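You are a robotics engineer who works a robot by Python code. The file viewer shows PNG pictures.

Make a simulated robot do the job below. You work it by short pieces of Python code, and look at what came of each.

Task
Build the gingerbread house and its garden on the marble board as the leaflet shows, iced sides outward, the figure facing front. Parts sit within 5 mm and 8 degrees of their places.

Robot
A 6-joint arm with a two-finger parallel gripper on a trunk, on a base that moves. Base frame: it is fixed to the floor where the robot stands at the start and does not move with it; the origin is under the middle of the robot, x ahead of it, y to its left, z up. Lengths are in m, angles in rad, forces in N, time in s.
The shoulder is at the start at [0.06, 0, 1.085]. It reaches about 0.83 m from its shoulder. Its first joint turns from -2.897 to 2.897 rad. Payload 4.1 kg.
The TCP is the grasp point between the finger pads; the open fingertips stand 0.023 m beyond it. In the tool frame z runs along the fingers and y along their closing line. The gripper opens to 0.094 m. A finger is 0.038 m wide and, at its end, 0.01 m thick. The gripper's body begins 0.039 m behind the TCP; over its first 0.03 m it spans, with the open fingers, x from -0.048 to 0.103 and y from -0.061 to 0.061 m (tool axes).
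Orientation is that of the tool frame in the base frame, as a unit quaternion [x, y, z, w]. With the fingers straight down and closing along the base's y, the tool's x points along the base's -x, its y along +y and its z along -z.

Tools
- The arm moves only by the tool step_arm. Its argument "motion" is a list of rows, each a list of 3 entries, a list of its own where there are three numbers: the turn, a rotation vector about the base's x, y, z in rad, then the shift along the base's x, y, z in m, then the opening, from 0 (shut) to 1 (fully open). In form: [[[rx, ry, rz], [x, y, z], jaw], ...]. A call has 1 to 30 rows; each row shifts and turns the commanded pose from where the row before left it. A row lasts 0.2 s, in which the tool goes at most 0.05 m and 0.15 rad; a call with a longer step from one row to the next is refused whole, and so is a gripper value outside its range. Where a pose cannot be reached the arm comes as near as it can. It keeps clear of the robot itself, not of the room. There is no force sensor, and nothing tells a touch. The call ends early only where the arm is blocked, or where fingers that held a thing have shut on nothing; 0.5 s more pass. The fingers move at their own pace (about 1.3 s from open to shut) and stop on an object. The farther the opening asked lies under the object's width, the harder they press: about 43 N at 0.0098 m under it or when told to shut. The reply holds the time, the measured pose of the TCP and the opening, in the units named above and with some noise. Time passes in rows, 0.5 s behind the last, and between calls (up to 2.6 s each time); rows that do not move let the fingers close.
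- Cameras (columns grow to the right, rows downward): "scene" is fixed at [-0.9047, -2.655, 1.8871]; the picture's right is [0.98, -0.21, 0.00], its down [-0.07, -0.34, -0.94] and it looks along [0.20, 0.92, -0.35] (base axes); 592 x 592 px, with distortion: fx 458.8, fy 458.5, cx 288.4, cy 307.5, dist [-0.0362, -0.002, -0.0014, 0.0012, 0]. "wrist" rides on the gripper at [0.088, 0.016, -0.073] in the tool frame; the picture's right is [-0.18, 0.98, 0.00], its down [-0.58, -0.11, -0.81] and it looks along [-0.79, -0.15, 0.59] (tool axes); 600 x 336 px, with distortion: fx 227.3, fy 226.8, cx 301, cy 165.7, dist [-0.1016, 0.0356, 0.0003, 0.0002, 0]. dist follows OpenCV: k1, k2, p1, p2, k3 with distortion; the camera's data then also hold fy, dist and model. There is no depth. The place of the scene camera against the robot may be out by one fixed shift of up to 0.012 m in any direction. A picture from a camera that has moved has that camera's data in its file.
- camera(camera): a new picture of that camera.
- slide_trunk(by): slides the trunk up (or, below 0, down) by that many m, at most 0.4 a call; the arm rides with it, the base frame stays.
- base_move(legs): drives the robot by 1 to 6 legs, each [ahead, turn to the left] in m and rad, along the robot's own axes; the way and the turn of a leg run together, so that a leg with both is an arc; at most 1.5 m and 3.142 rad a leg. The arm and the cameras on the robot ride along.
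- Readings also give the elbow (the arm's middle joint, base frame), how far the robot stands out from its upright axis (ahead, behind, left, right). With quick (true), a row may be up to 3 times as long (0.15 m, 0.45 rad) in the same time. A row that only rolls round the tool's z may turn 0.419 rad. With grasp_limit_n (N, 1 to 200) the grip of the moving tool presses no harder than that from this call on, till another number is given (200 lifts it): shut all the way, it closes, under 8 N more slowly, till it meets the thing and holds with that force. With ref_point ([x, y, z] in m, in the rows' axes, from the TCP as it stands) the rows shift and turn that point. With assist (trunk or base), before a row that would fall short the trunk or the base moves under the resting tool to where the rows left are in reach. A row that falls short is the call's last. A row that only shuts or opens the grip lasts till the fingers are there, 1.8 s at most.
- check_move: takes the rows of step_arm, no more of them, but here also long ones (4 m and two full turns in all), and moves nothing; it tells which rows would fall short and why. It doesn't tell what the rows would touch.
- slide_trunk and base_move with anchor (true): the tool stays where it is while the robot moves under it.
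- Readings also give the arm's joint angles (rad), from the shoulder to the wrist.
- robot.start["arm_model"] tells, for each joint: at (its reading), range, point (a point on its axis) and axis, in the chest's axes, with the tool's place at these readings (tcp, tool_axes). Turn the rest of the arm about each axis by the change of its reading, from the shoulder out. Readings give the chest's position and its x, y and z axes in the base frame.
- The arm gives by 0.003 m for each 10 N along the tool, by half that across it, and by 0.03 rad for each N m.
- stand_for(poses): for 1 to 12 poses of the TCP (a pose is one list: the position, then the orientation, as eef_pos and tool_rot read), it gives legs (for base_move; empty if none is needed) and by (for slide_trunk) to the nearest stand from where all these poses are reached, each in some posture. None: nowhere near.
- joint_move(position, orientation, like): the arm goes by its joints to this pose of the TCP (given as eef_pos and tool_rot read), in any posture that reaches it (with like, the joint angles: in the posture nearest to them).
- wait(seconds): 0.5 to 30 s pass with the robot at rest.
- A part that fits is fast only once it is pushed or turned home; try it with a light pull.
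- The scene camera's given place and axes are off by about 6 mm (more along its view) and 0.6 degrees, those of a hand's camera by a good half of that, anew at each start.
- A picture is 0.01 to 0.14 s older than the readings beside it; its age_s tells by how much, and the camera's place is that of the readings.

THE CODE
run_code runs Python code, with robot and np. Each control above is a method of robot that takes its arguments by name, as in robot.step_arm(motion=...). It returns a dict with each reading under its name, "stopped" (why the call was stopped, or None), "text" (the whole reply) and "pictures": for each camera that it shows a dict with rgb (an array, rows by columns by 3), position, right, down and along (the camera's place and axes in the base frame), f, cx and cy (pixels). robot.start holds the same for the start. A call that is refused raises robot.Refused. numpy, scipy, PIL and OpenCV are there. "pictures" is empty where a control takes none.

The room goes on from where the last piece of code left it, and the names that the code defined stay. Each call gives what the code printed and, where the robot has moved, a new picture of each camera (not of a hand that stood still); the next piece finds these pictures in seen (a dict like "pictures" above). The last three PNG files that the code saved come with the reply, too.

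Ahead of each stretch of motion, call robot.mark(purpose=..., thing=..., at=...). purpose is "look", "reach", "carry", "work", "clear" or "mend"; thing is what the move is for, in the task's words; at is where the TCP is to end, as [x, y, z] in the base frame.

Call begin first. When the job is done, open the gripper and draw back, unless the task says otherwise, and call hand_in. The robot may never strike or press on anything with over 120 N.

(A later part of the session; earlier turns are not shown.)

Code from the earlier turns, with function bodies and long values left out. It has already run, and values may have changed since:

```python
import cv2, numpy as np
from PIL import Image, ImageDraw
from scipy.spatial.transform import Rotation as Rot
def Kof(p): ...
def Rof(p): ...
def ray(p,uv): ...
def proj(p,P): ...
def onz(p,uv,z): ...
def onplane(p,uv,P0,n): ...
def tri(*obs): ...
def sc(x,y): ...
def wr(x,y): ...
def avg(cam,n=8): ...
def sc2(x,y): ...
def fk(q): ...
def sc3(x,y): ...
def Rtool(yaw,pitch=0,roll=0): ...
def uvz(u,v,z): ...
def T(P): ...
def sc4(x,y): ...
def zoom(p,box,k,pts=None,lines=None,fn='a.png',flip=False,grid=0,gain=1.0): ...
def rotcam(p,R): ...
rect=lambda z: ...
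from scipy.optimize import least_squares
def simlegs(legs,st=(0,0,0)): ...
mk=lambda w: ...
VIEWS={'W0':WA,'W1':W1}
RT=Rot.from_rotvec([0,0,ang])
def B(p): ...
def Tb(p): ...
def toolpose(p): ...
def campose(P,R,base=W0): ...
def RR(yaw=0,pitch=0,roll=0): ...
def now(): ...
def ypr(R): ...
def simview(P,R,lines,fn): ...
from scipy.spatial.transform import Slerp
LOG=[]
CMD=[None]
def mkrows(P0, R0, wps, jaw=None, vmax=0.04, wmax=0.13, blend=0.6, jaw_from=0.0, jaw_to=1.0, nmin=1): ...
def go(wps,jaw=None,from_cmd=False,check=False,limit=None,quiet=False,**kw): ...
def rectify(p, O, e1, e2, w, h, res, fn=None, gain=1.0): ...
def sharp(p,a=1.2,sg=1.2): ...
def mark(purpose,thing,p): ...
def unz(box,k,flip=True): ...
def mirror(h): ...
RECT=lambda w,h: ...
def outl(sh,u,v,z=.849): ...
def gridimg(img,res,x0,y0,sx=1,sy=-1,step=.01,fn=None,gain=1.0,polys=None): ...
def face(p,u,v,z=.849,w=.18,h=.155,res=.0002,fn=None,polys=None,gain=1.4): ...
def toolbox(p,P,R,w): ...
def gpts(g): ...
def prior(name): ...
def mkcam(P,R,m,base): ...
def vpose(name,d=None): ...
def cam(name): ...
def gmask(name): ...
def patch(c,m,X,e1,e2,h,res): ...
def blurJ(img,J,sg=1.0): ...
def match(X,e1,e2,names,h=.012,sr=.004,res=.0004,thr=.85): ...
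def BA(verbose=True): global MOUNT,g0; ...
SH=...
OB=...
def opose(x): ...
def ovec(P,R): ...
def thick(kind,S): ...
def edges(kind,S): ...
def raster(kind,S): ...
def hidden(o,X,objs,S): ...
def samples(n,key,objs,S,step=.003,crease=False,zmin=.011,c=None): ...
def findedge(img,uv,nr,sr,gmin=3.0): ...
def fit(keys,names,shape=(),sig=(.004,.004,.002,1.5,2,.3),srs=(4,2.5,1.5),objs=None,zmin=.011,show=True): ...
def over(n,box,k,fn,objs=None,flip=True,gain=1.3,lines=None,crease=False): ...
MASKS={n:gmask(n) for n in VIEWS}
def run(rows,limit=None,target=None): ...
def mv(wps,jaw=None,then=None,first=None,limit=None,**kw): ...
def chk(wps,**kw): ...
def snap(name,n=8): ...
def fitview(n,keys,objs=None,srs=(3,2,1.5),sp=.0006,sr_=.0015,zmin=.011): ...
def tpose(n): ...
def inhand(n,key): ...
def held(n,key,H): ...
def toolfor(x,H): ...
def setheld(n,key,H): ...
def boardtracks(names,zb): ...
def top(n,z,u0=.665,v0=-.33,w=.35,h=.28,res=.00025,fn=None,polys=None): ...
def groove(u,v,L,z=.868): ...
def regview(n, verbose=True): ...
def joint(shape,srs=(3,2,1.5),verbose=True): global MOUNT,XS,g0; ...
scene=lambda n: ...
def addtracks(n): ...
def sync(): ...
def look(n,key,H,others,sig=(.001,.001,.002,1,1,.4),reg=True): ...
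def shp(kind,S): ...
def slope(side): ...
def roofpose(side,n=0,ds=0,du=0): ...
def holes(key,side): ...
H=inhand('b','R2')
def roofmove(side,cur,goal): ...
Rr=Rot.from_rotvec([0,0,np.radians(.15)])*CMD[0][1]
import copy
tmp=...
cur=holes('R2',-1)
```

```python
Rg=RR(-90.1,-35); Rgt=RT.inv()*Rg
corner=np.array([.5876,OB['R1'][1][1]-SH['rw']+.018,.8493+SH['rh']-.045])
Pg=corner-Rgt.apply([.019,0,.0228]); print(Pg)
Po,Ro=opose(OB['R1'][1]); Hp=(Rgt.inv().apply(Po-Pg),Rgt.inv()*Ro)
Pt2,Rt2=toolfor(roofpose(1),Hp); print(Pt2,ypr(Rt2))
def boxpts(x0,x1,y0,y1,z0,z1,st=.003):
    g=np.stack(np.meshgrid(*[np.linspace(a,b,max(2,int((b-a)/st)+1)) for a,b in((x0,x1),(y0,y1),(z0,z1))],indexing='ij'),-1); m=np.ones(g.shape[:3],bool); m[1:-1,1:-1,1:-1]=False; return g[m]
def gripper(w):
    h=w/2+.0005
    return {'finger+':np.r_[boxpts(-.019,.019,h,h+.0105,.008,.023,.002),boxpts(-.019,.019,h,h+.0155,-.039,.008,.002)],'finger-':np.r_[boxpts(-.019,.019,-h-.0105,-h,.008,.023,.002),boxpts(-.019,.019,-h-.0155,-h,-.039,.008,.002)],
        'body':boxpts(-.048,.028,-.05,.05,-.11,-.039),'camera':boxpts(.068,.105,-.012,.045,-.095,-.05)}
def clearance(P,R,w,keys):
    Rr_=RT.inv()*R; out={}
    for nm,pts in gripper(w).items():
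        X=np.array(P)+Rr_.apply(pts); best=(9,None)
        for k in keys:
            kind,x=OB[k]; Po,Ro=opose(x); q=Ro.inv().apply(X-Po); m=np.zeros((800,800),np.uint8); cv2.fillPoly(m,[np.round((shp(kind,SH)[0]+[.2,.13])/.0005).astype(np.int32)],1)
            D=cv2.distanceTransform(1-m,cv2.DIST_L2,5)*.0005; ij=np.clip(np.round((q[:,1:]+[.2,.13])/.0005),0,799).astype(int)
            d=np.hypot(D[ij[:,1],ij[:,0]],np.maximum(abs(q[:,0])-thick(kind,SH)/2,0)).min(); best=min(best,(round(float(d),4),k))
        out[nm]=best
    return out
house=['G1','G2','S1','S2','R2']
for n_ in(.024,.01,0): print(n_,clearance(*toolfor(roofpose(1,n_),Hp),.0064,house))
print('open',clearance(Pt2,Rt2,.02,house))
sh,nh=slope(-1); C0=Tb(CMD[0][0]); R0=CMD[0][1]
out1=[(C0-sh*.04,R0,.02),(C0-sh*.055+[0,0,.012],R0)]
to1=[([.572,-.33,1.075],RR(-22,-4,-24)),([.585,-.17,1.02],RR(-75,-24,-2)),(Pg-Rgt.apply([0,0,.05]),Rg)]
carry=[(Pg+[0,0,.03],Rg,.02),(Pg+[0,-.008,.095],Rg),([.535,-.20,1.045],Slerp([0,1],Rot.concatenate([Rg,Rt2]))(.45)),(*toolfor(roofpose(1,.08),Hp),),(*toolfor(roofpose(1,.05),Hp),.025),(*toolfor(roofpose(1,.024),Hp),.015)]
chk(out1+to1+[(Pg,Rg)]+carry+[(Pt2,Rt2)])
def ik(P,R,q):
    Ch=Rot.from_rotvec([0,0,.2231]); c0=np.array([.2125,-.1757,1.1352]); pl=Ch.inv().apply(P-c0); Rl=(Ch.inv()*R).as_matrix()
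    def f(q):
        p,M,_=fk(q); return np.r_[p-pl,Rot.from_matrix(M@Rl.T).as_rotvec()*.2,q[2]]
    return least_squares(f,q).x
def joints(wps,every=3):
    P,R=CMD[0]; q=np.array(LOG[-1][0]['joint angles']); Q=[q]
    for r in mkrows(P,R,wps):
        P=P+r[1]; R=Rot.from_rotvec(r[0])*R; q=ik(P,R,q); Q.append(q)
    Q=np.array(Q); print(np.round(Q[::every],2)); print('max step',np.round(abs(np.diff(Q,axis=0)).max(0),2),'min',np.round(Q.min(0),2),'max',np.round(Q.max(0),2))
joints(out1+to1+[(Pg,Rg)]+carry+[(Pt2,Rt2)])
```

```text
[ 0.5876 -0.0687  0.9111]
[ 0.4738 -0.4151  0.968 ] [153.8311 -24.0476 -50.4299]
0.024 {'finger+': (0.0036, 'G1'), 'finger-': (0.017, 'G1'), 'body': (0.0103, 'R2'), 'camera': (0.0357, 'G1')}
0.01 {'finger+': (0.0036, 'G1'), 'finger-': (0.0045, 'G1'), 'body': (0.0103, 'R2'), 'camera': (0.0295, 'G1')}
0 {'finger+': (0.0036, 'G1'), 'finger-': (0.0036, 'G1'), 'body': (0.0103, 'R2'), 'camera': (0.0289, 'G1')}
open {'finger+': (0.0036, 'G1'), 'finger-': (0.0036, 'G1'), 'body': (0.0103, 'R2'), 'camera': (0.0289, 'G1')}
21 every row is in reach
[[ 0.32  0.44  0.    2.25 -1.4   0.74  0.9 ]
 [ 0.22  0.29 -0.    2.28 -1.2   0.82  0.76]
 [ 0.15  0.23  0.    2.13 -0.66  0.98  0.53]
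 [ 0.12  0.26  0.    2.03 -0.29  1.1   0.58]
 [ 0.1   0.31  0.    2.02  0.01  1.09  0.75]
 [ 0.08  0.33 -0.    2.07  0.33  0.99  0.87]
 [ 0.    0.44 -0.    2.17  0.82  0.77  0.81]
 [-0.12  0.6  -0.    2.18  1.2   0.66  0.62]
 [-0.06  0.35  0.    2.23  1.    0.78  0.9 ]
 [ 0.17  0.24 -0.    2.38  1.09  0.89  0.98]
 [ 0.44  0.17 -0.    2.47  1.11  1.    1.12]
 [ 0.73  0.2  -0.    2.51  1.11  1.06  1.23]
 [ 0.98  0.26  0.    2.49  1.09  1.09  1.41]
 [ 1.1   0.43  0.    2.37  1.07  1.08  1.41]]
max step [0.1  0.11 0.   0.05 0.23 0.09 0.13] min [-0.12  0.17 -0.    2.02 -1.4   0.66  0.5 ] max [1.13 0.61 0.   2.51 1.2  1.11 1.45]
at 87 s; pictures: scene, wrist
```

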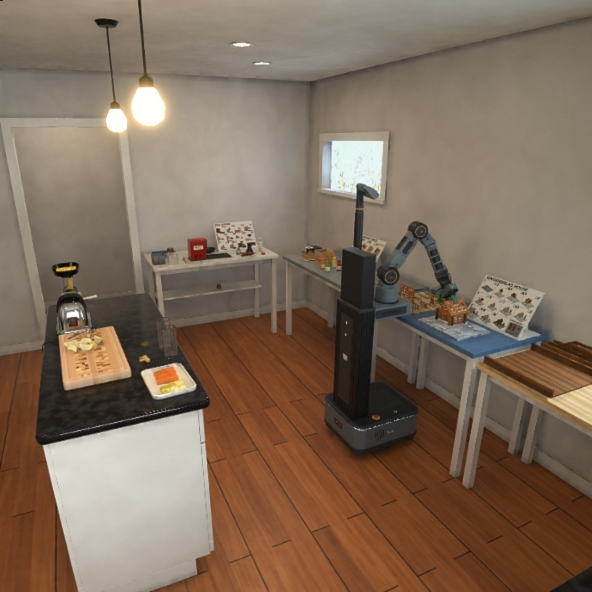

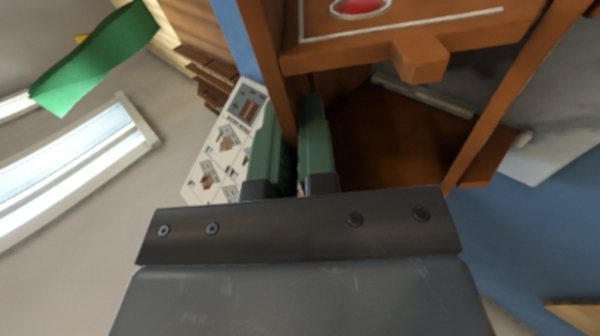

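```python
mark('clear','roof panel',out1[-1][0])
mv(out1,first=.22,jaw=.36); snap('f')
mark('reach','roof panel',Pg)
mv(to1); snap('g')
fitview('f',['G1','G2']); tmp=copy.deepcopy(OB); fit(['G1','G2','S1','R2'],['f'],objs=tmp,sig=(.001,.001,.001,1,2,.3),srs=(5,3,1.5))
OB['R2']=tmp['R2']; OB['S1']=tmp['S1']; holes('R2',-1)
fitview('g',['R1']); print(Tb(vpose('g')[0]-CMD[0][0])*1e3,ypr(vpose('g')[1]))
over('f',(200,0,600,220),3.8,'a.png',objs=tmp); over('g',(100,0,500,220),3.8,'b.png')
```

```text
rows 5 t 88.6 cmd [ 0.5588 -0.4105  1.0424] cam err [ 2.   2.3 -0.9] eef err [-0.8  0.8 -1.8] ypr [  0.37  -0.29 -44.77] [  0.34  -0.41 -44.78] grip 0.0333 q [0.213, 0.271, 0.0, 2.278, -1.187, 0.836, 0.733] trunk 0.025
rows 17 t 92.5 cmd [ 0.5875 -0.0974  0.9521] cam err [ 0.8  0.3 -0.2] eef err [ 0.3  1.9 -0.5] ypr [-90.38 -35.06   0.1 ] [-90.32 -35.07   0.24] grip 0.0333 q [-0.044, 0.517, 0.0, 2.201, 1.08, 0.707, 0.684] trunk 0.025
f view shift mm [ 0.35 -0.93  0.2 ] [-0.04 -0.01 -0.02] 76
G1 [ 509.6 -443.5  856.9] [ 0.   -0.2  -0.03] sd [1. 1. 1.] [1.   0.46 0.3 ] [('f', 2, 0.23)]
G2 [ 609.3 -443.2  857.1] [180.35   0.08   0.02] sd [0.8 0.2 0.3] [0.38 0.46 0.18] [('f', 73, 0.2)]
S1 [ 558.6 -389.3  856.9] [-89.97  -1.4    0.01] sd [0.8 0.5 0.7] [0.15 0.38 0.3 ] [('f', 61, 0.23)]
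R2 [ 558.9 -518.   925.2] [89.97 46.15  0.03] sd [0.8 0.6 0.6] [0.19 0.29 0.3 ] [('f', 68, 0.19)]
  hole-peg at G2 du,ds,n mm [-0.4  1.3  1.2]
  hole-peg at G1 du,ds,n mm [-0.5  1.2  1.1]
  turn off deg [-1.35  0.02 -0.05]
g view shift mm [-0.25 -0.8  -0.01] [-0.02  0.01  0.  ] 41
[ 0.2586  0.4329 -0.3656] [-90.3493 -35.0433   0.1637]
at 92 s; pictures: scene, wrist, a.png, b.png
```

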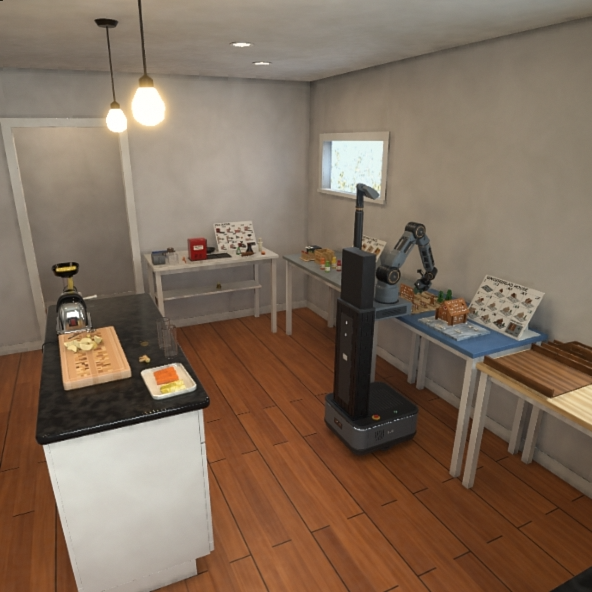

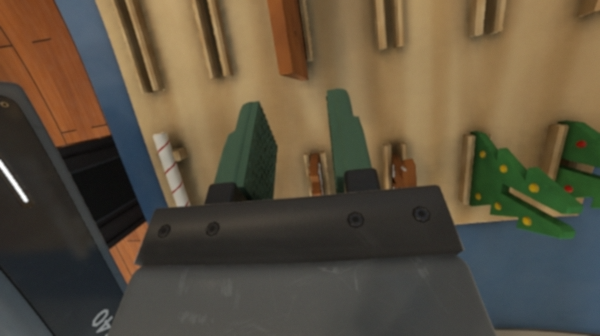

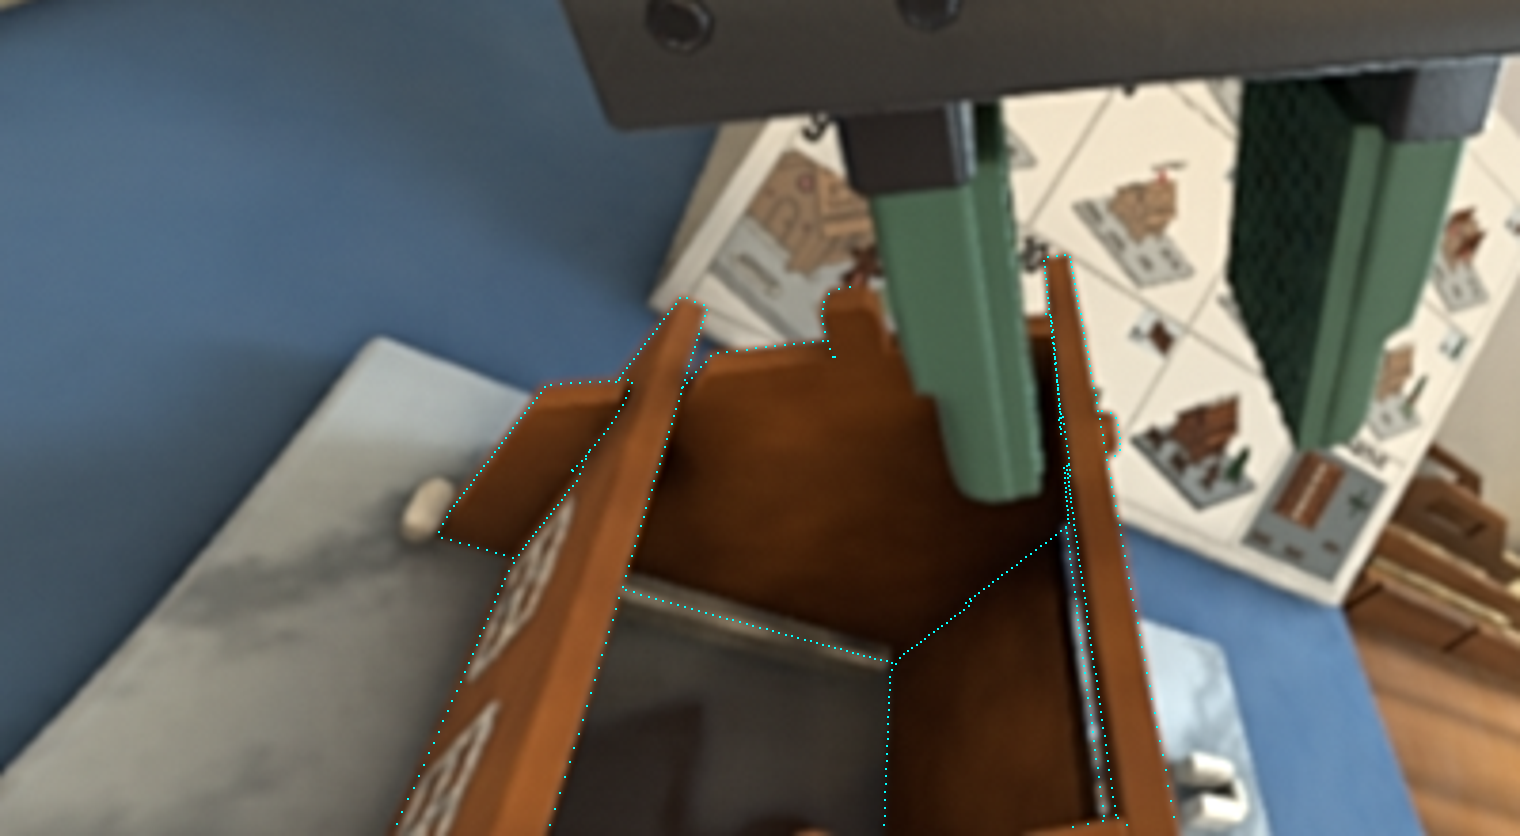

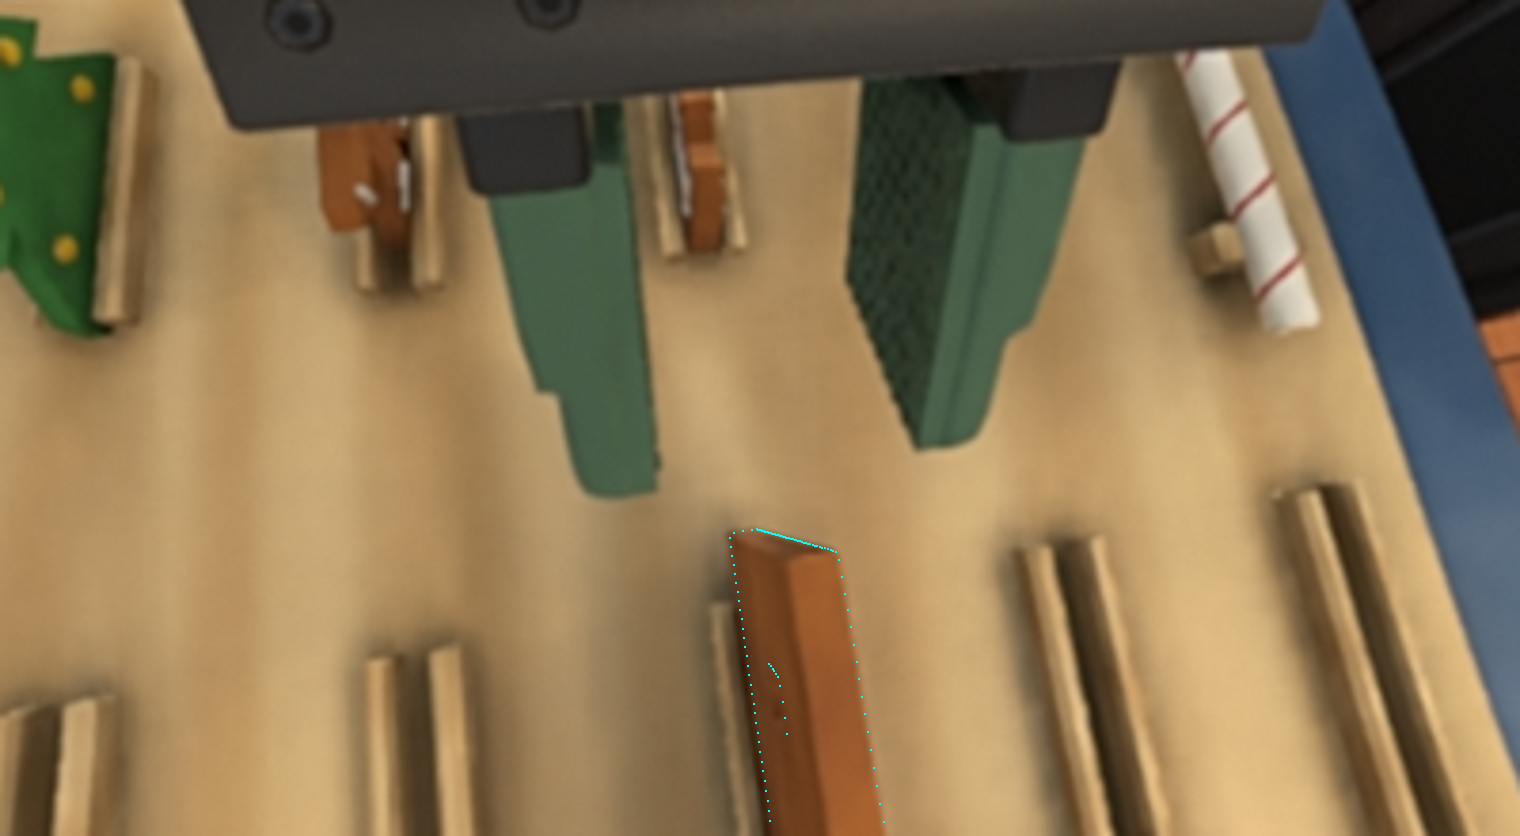

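```python
Rg2=RR(-89.95,-35,-.1)
mv([(Pg+[0,-.0002,.0004],Rg2)],jaw=.22,then=0,vmax=.02,limit=40); snap('h')
fit(['R1'],['h'],sig=(.001,.0003,.0003,1,1,.1),srs=(3,1.2))
H=inhand('h','R1'); print(H[0],H[1].as_euler('ZYX',degrees=True),tpose('h')[0],Hp[0])
over('h',(100,0,500,220),3.8,'a.png')
if .004<LOG[-1][0]['grip_width']<.008:
    mark('carry','roof panel',Pt2)
    mv([(Pg+[0,0,.03],Rg2,.015),(Pg+[0,-.005,.075],Rg2,.03)])
    e=look('i','R1',H,[],sig=(.001,.001,.002,1,1,2),reg=False)
    over('i',(100,0,500,220),3.8,'b.png')
    Image.fromarray(np.hstack([np.array(zoom(VIEWS[n],(240,0,340,200),5,fn=None,flip=True,gain=1.4)) for n in('h','i')])).save('c.png')
```

```text
rows 5 t 94.4 cmd [ 0.5876 -0.0689  0.9115] cam err [ 1.6  0.4 -1.1] eef err [ 0.6  1.8 -1.4] ypr [-89.99 -34.92  -0.12] [-89.94 -34.95  -0.16] grip 0.0067 q [-0.124, 0.646, 0.0, 2.162, 1.232, 0.646, 0.571] trunk 0.025
R1 [587.4  16.9 849.3] [-0.15 -0.12  0.04] sd [0.9 0.3 0.3] [0.69 0.54 0.1 ] [('h', 4, 0.15)]
[ 0.0344 -0.0008  0.0984] [ 90.0805   0.3455 145.1104] [ 0.5886 -0.0677  0.9102] [ 0.0346 -0.0001  0.0997]
rows 5 t 95.8 cmd [ 0.5876 -0.0737  0.9861] cam err [0.  0.5 0.4] eef err [ 0.3  0.3 -0.7] ypr [-90.05 -34.76  -0.13] [-89.8  -34.75   0.03] grip 0.0067 q [-0.11, 0.422, 0.0, 2.196, 1.012, 0.733, 0.838] trunk 0.025
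R1 [586.8  11.1 924.8] [ 0.01 -0.27 -0.08] sd [0.7 1.  1.8] [0.57 0.55 1.62] [('i', 10, 0.07)]
   tcp [587.7 -73.3 985.9] -cmd [ 0.2  0.4 -0.2] ypr [-89.93 -34.76  -0.05] slip mm [ 0.1  0.1 -0.1] [ 0.04  0.05 -0.18]
at 96 s; pictures: scene, wrist, a.png, b.png, c.png
```

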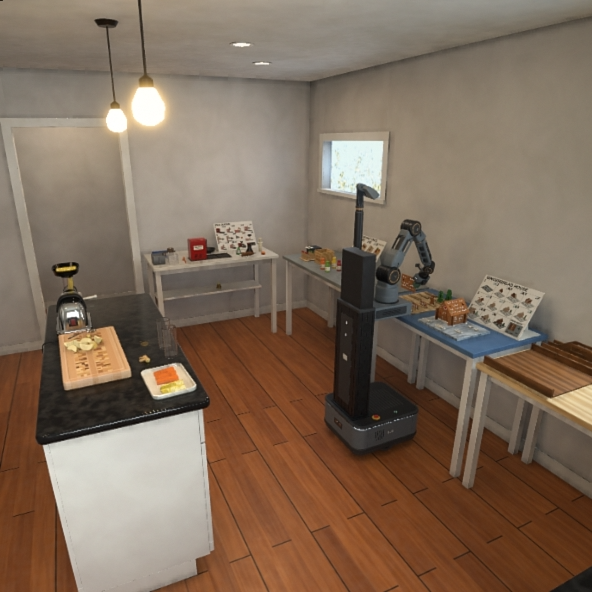

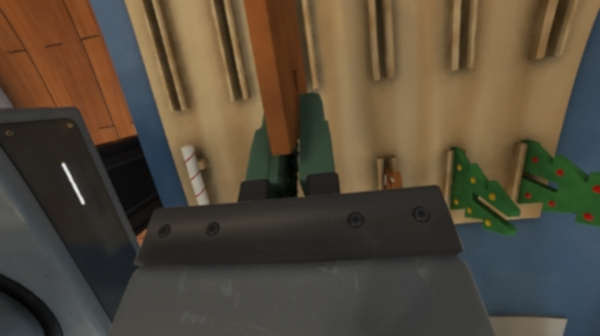

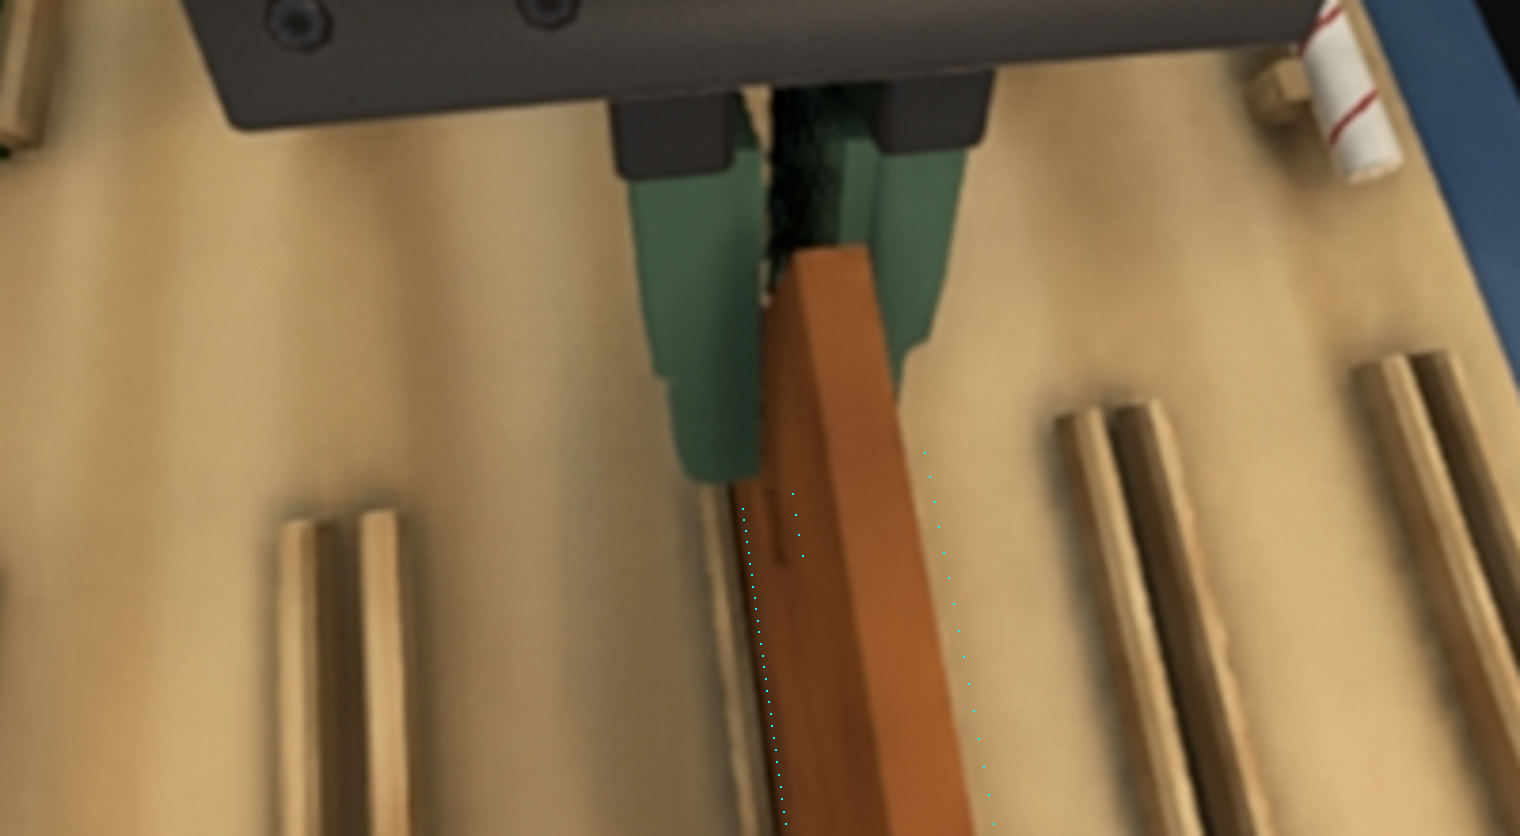

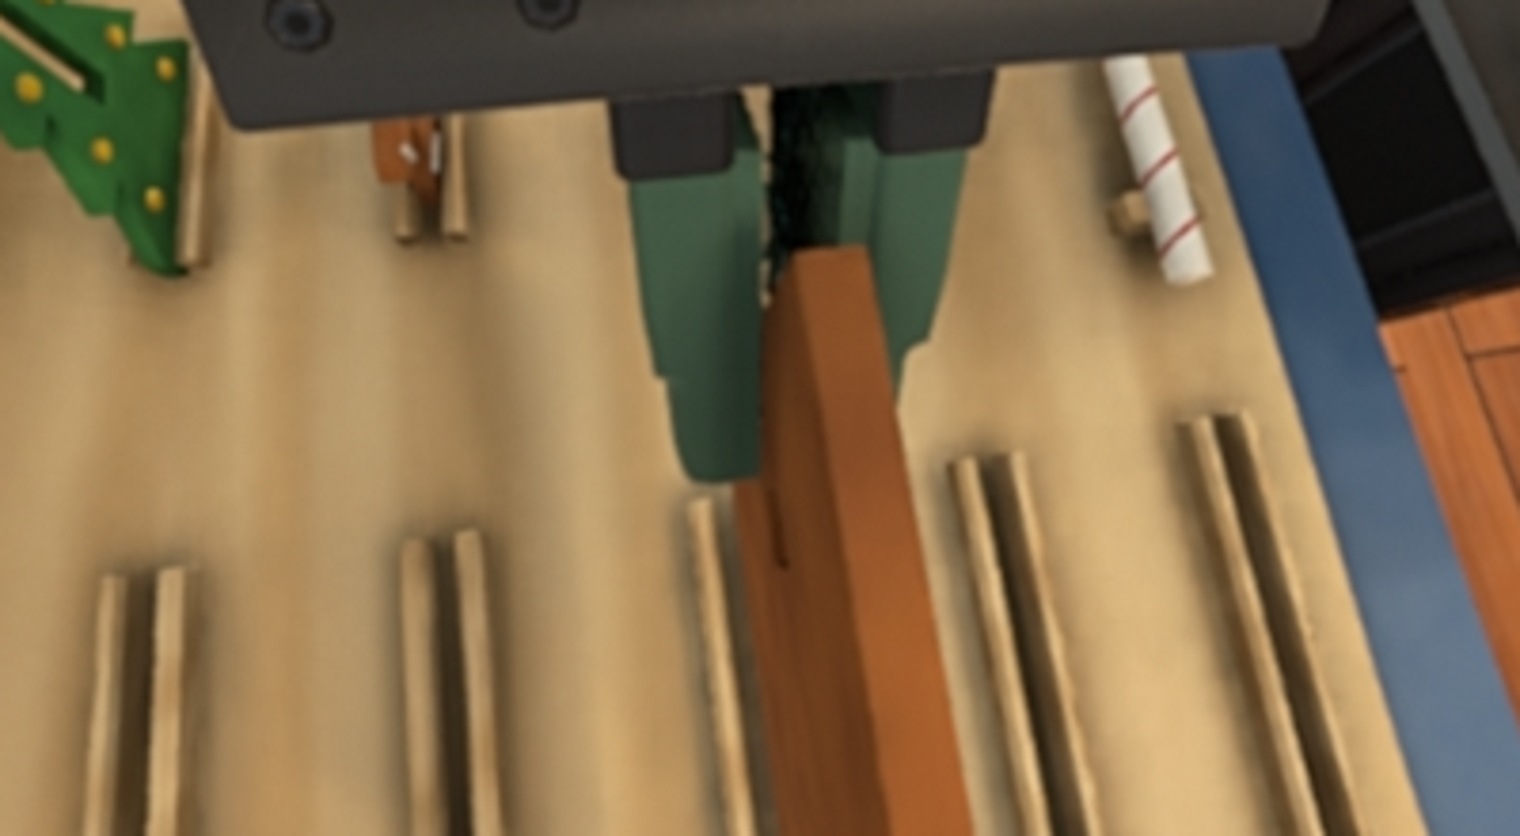

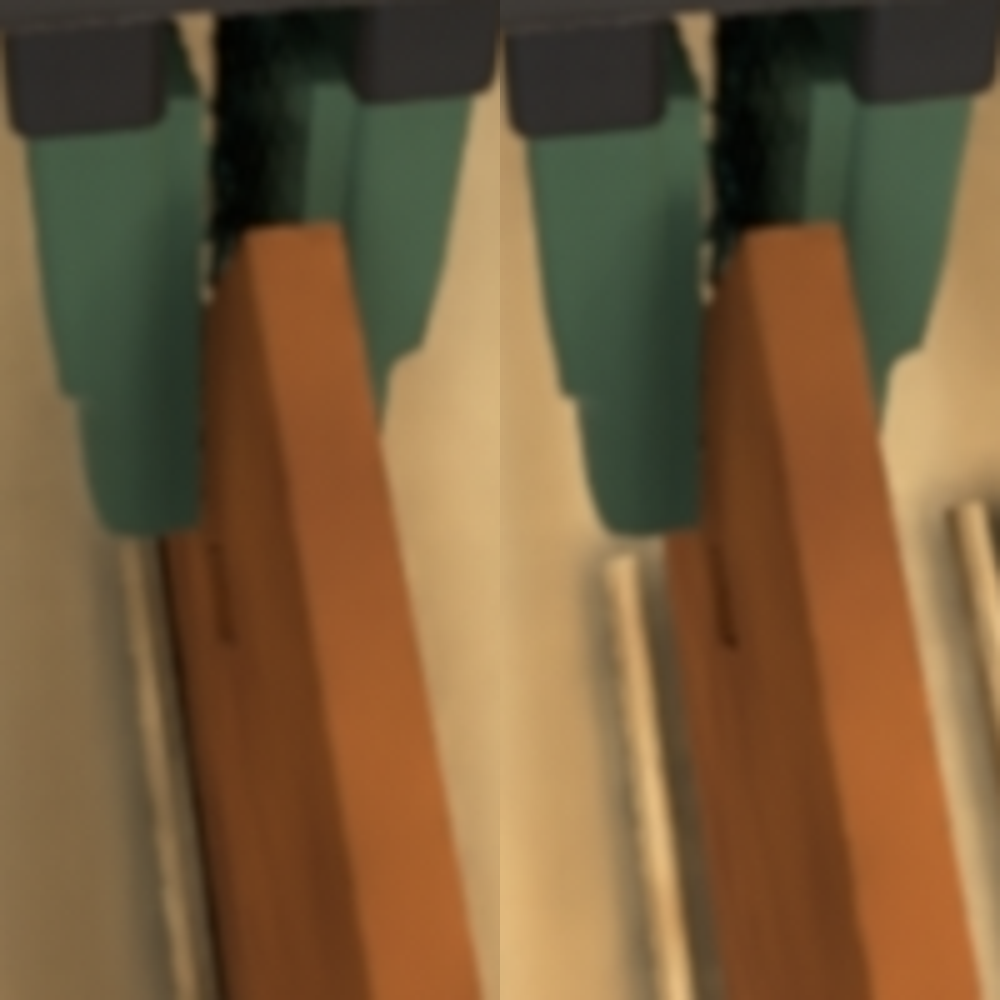

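```python
H=(np.array([H[0][0],0,H[0][2]+.0003]),Rot.from_euler('ZYX',[90,0,145.1],degrees=True))
mk_h=gmask('h'); cv2.fillPoly(mk_h,[np.array([(268,158),(294,158),(290,90),(256,90)])],0)
def refit_held(n,key,H,mk,sig=(.0007,.0007,.0007,.5,.5,.2)):
    held(n,key,H); m=MASKS[n]; MASKS[n]=mk; fit([key],[n],sig=sig,srs=(4,2,1.5),zmin=-1); over(n,(220,0,380,180),5.5,'c.png',objs={key:OB[key]},crease=True); MASKS[n]=m
    H_=inhand(n,key); print('in hand',np.round(H_[0]*1e3,1),np.round(H_[1].as_euler('ZYX',degrees=True),2)); return H_
Hi=refit_held('i','R1',H,mk_h)
```

```text
R1 [588.1  11.5 924.4] [-0.03 -0.1  -0.2 ] sd [0.2 0.3 0.6] [0.2  0.12 0.19] [('i', 40, 0.13)]
in hand [34.6  0.6 98.9] [ 90.03   0.19 145.05]
at 96 s; pictures: c.png
```

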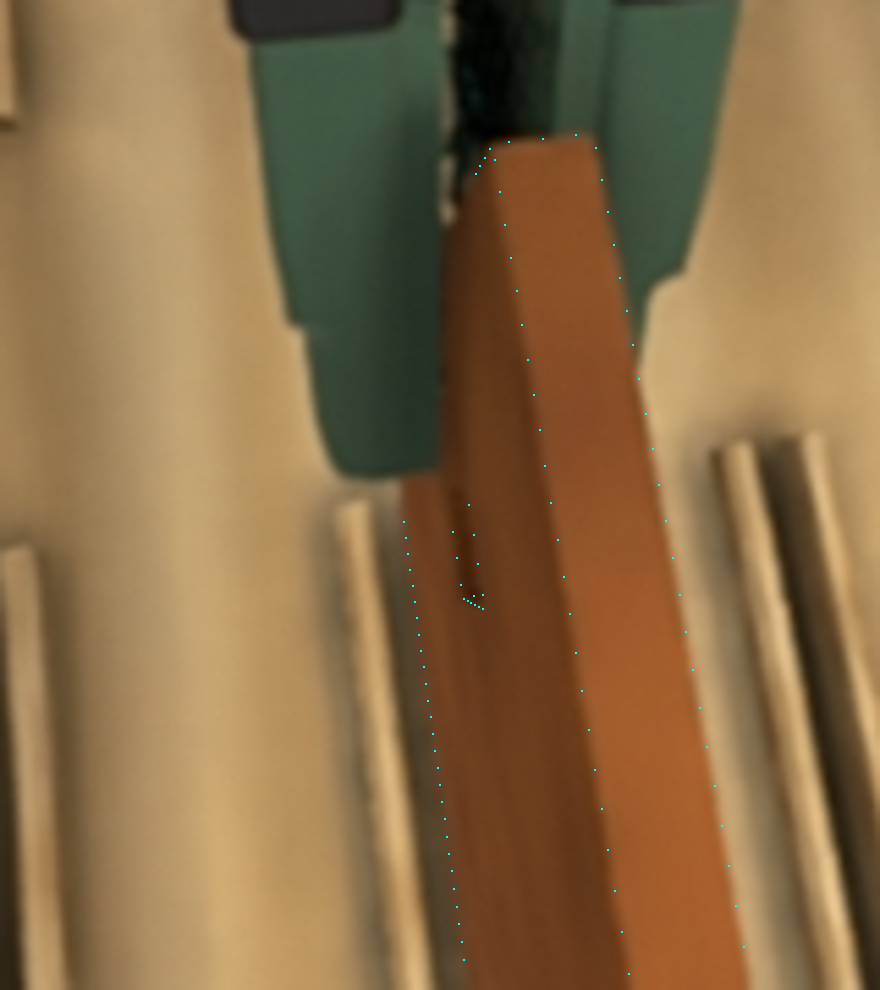

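```python
H=Hi; Pt2,Rt2=toolfor(roofpose(1),H)
carry=[(Pg+[-.003,-.025,.115],Slerp([0,1],Rot.concatenate([Rg2,Rt2]))(.05)),([.55,-.21,1.05],Slerp([0,1],Rot.concatenate([Rg2,Rt2]))(.52)),(*toolfor(roofpose(1,.08,0,.004),H),),(*toolfor(roofpose(1,.05,0,-.001),H),.025),(*toolfor(roofpose(1,.032,0,-.001),H),.015)]
def dist_to(X,keys):
    best=(9,None)
    for k in keys:
        kind,x=OB[k]; Po,Ro=opose(x); q=Ro.inv().apply(X-Po); m=np.zeros((800,800),np.uint8); cv2.fillPoly(m,[np.round((shp(kind,SH)[0]+[.2,.13])/.0005).astype(np.int32)],1)
        D=cv2.distanceTransform(1-m,cv2.DIST_L2,5)*.0005; ij=np.clip(np.round((q[:,1:]+[.2,.13])/.0005),0,799).astype(int)
        best=min(best,(round(float(np.hypot(D[ij[:,1],ij[:,0]],np.maximum(abs(q[:,0])-thick(kind,SH)/2,0)).min()),4),k))
    return best
def sweep(wps,keys,pts=None,w=.0064):
    P,R=CMD[0]; G_=np.concatenate(list(gripper(w).values()))[::3]; a=[];b=[];zs=[]
    for r in mkrows(P,R,wps):
        P=P+r[1]; R=Rot.from_rotvec(r[0])*R; a.append(dist_to(Tb(P+R.apply(G_)),keys)[0])
        if pts is not None: X=Tb(P+R.apply(pts)); b.append(dist_to(X,keys)[0]); zs.append(X[:,2].min())
    print('gripper',np.round(np.array(a)*1e3)); 
    if pts is not None: print('part',np.round(np.array(b)*1e3),'lowest',np.round(np.array(zs)*1e3))
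    return min(a+b)
def heldpts(key,H):
    E=edges(OB[key][0],SH); return H[0]+H[1].apply(np.concatenate([E[:,0]+(E[:,1]-E[:,0])*f for f in np.linspace(0,1,15)]))
if sweep(carry,house,heldpts('R1',H))>.004:
    mv(carry); snap('j'); setheld('j','R1',H); held('j','R1',H); fitview('j',house); Hj=refit_held('j','R1',H,mk_h); cur=holes('R1',1)
    over('j',(200,0,600,220),3.8,'a.png')
```

```text
gripper [138. 151. 154. 157. 160. 153. 135. 120. 104.  88.  77.  68.  57.  53.  34.  18.  13.  10.]
part [132. 137. 139. 142. 145. 149. 152. 153. 151. 148. 146. 126. 104.  84.  63.  41.  24.  17.] lowest [941. 965. 971. 975. 979. 984. 989. 993. 993. 990. 988. 986. 983. 981. 975. 961. 949. 944.]
rows 18 t 99.8 cmd [ 0.4733 -0.3917  0.9903] cam err [ 1.8 -0.6 -1.4] eef err [-0.   0.1 -0.5] ypr [153.7  -24.02 -50.56] [153.84 -24.19 -50.6 ] grip 0.0067 q [1.105, 0.454, 0.0, 2.36, 1.066, 1.084, 1.4] trunk 0.025
j view shift mm [ 0.   -0.13  0.05] [ 0.    0.01 -0.05] 93
R1 [ 559.2 -349.2  946.2] [-89.89  44.77   0.07] sd [0.4 0.5 0.4] [0.28 0.12 0.18] [('j', 41, 0.13)]
in hand [34.7  0.3 98.7] [ 89.97   0.07 144.94]
  hole-peg at G1 du,ds,n mm [-0.2  0.1 31.2]
  hole-peg at G2 du,ds,n mm [-0.1  0.1 31.3]
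  turn off deg [-0.03 -0.05  0.05]
at 100 s; pictures: scene, wrist, c.png, a.png
```

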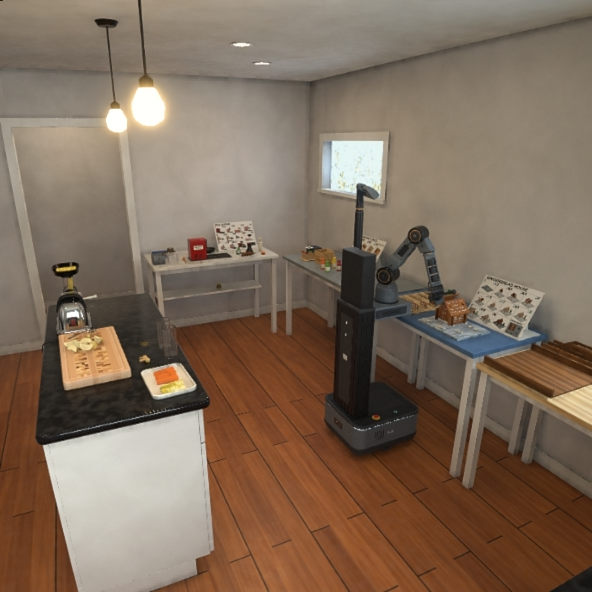

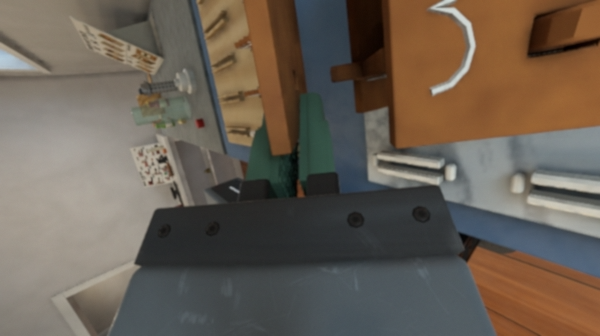

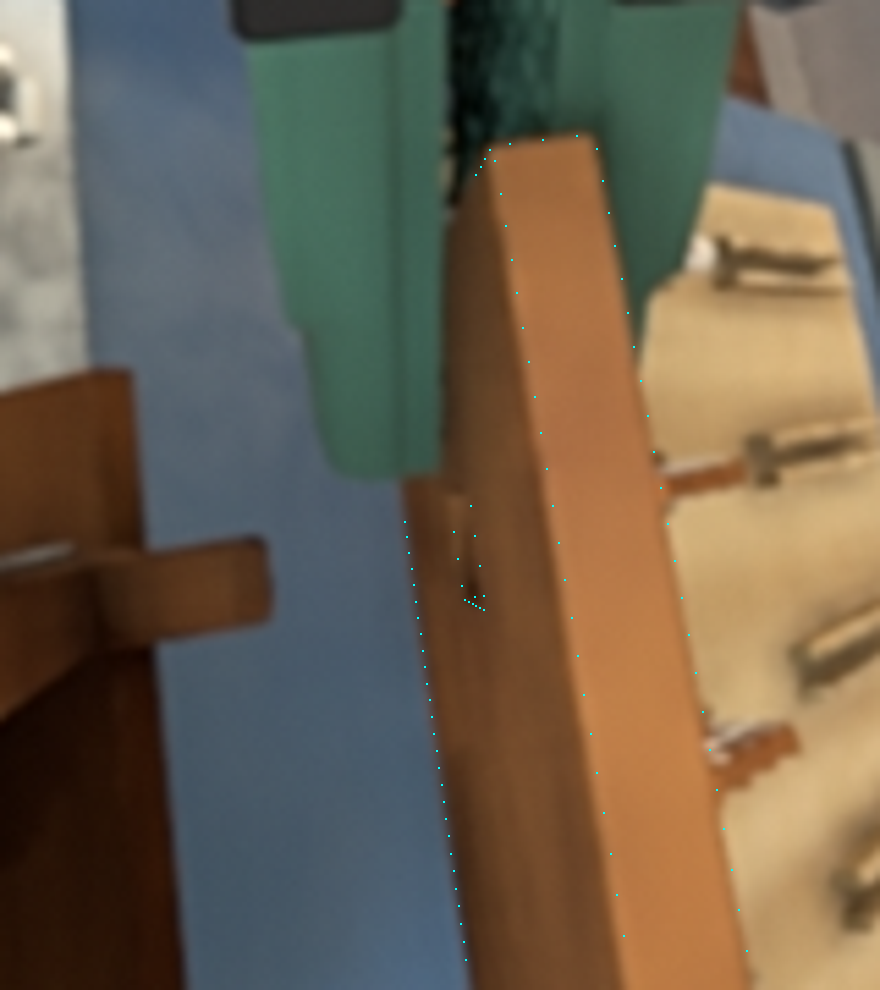

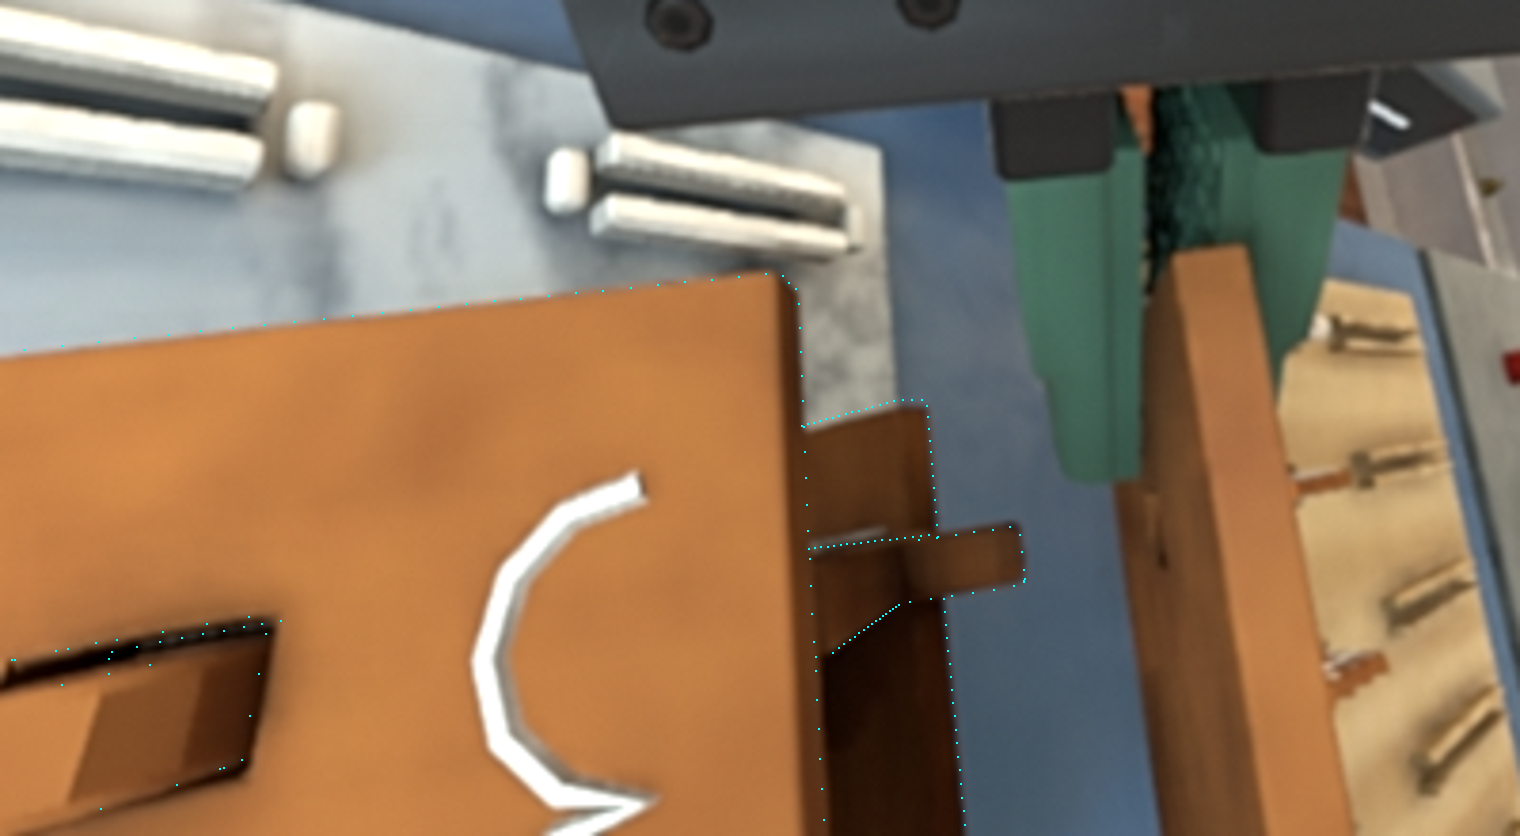

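```python
Rr=CMD[0][1]
mv([(roofmove(1,cur,[0,0,.018]),Rr,.009),(roofmove(1,cur,[0,0,.009]),Rr,.005)])
snap('k'); setheld('k','R1',H); held('k','R1',H); fitview('k',house); Hk=refit_held('k','R1',Hj,mk_h); cur=holes('R1',1); print(Tb(vpose('k')[0]-CMD[0][0])*1e3)
over('k',(200,0,600,220),3.8,'a.png')
```

```text
rows 5 t 101.2 cmd [ 0.4734 -0.4075  0.9746] cam err [ 1.  -0.1  0.3] eef err [-0.7  0.6  0.8] ypr [153.75 -24.01 -50.68] [153.84 -24.19 -50.6 ] grip 0.0067 q [1.127, 0.527, 0.0, 2.304, 1.056, 1.082, 1.379] trunk 0.025
k view shift mm [ 0.04 -0.46 -0.3 ] [-0.01  0.03 -0.04] 47
R1 [ 558.6 -364.6  931.8] [-89.83  44.93   0.07] sd [0.4 0.5 0.4] [0.29 0.12 0.18] [('k', 38, 0.12)]
in hand [34.7  0.1 98.7] [ 90.04  -0.03 144.94]
  hole-peg at G1 du,ds,n mm [-0.7 -0.6 10. ]
  hole-peg at G2 du,ds,n mm [-0.6 -0.5 10.1]
  turn off deg [ 0.14 -0.05  0.12]
[ 0.0623 -0.1471  0.2573]
at 101 s; pictures: scene, wrist, c.png, a.png
```

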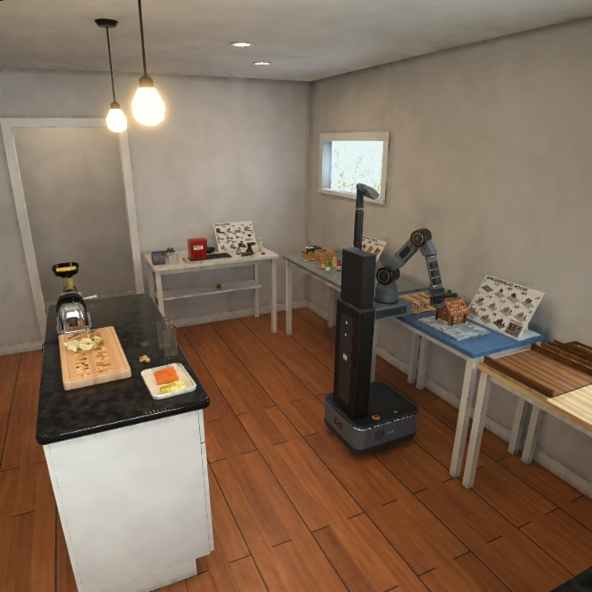

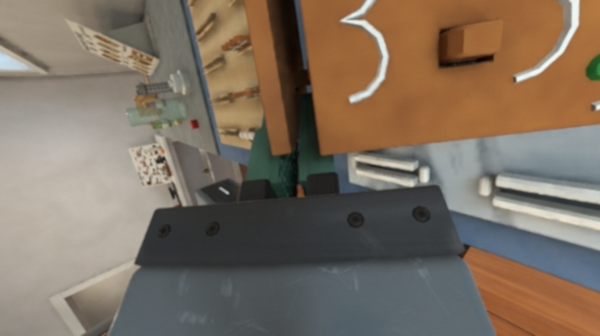

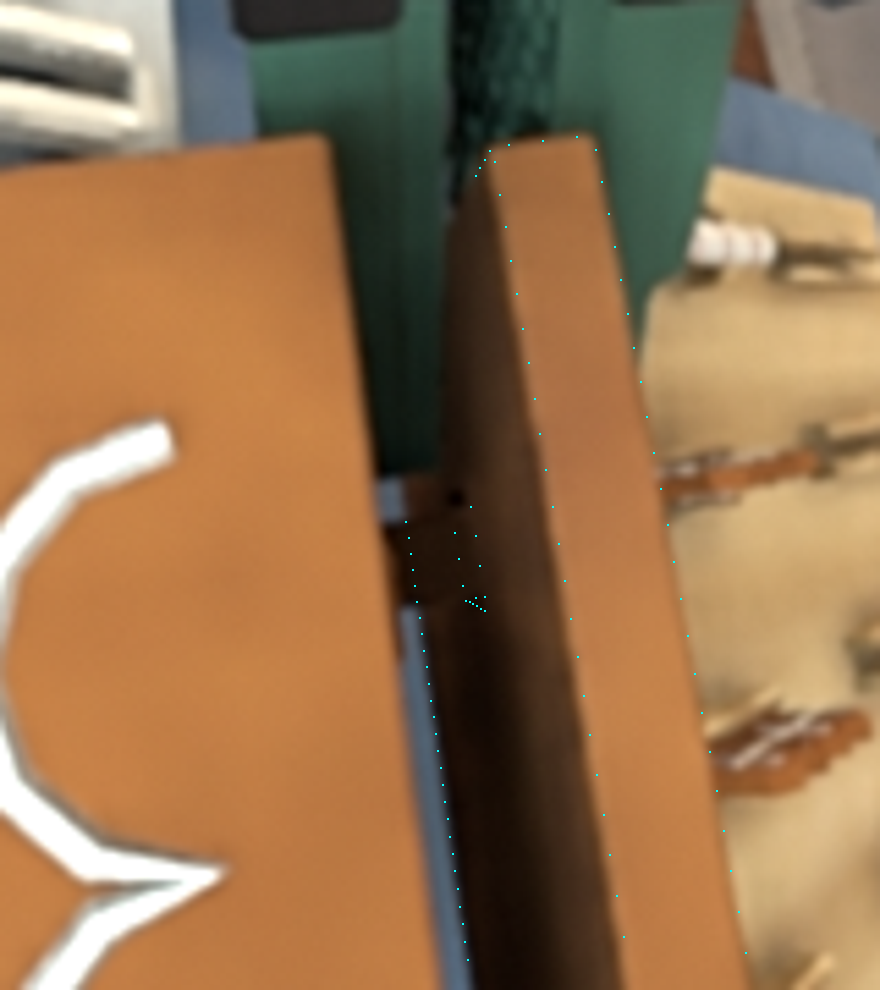

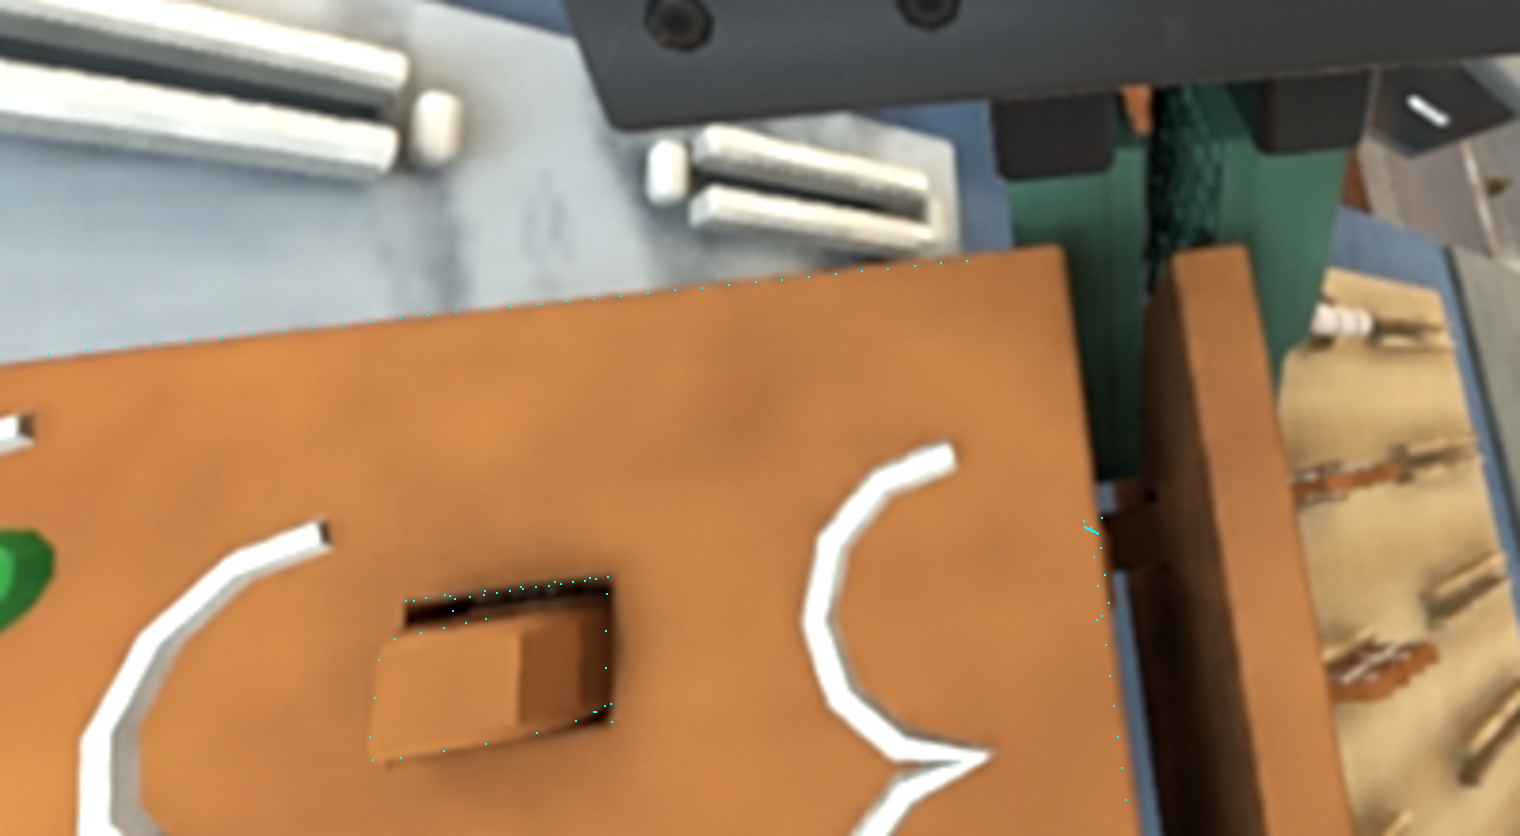

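```python
mv([(roofmove(1,cur,[-.0002,.0007,.0001]),Rr,.005)])
snap('l'); setheld('l','R1',H); held('l','R1',H); fitview('l',house); Hl=refit_held('l','R1',Hk,mk_h); cur=holes('R1',1); print(Tb(vpose('l')[0]-CMD[0][0])*1e3)
over('l',(200,0,600,220),3.8,'a.png')
```

```text
rows 4 t 102.3 cmd [ 0.4739 -0.4137  0.9668] cam err [0.3 1.  1.7] eef err [-0.3  0.9  0.7] ypr [153.37 -24.31 -51.12] [153.58 -24.33 -50.83] grip 0.0067 q [1.136, 0.56, 0.0, 2.278, 1.056, 1.086, 1.365] trunk 0.025
l view shift mm [0.04 0.02 0.64] [-0.03  0.03 -0.03] 39
R1 [ 559.4 -369.8  926.1] [-89.67  45.08   0.57] sd [0.4 0.7 0.6] [0.33 0.33 0.18] [('l', 18, 0.2)]
in hand [34.7  0.1 98.7] [ 90.04  -0.02 144.96]
  hole-peg at G1 du,ds,n mm [-0.4  0.2  2. ]
  hole-peg at G2 du,ds,n mm [-0.2 -0.4  2.4]
  turn off deg [ 0.28 -0.4  -0.07]
[0.0132 0.9685 1.8093]
at 102 s; pictures: scene, wrist, c.png, a.png
```

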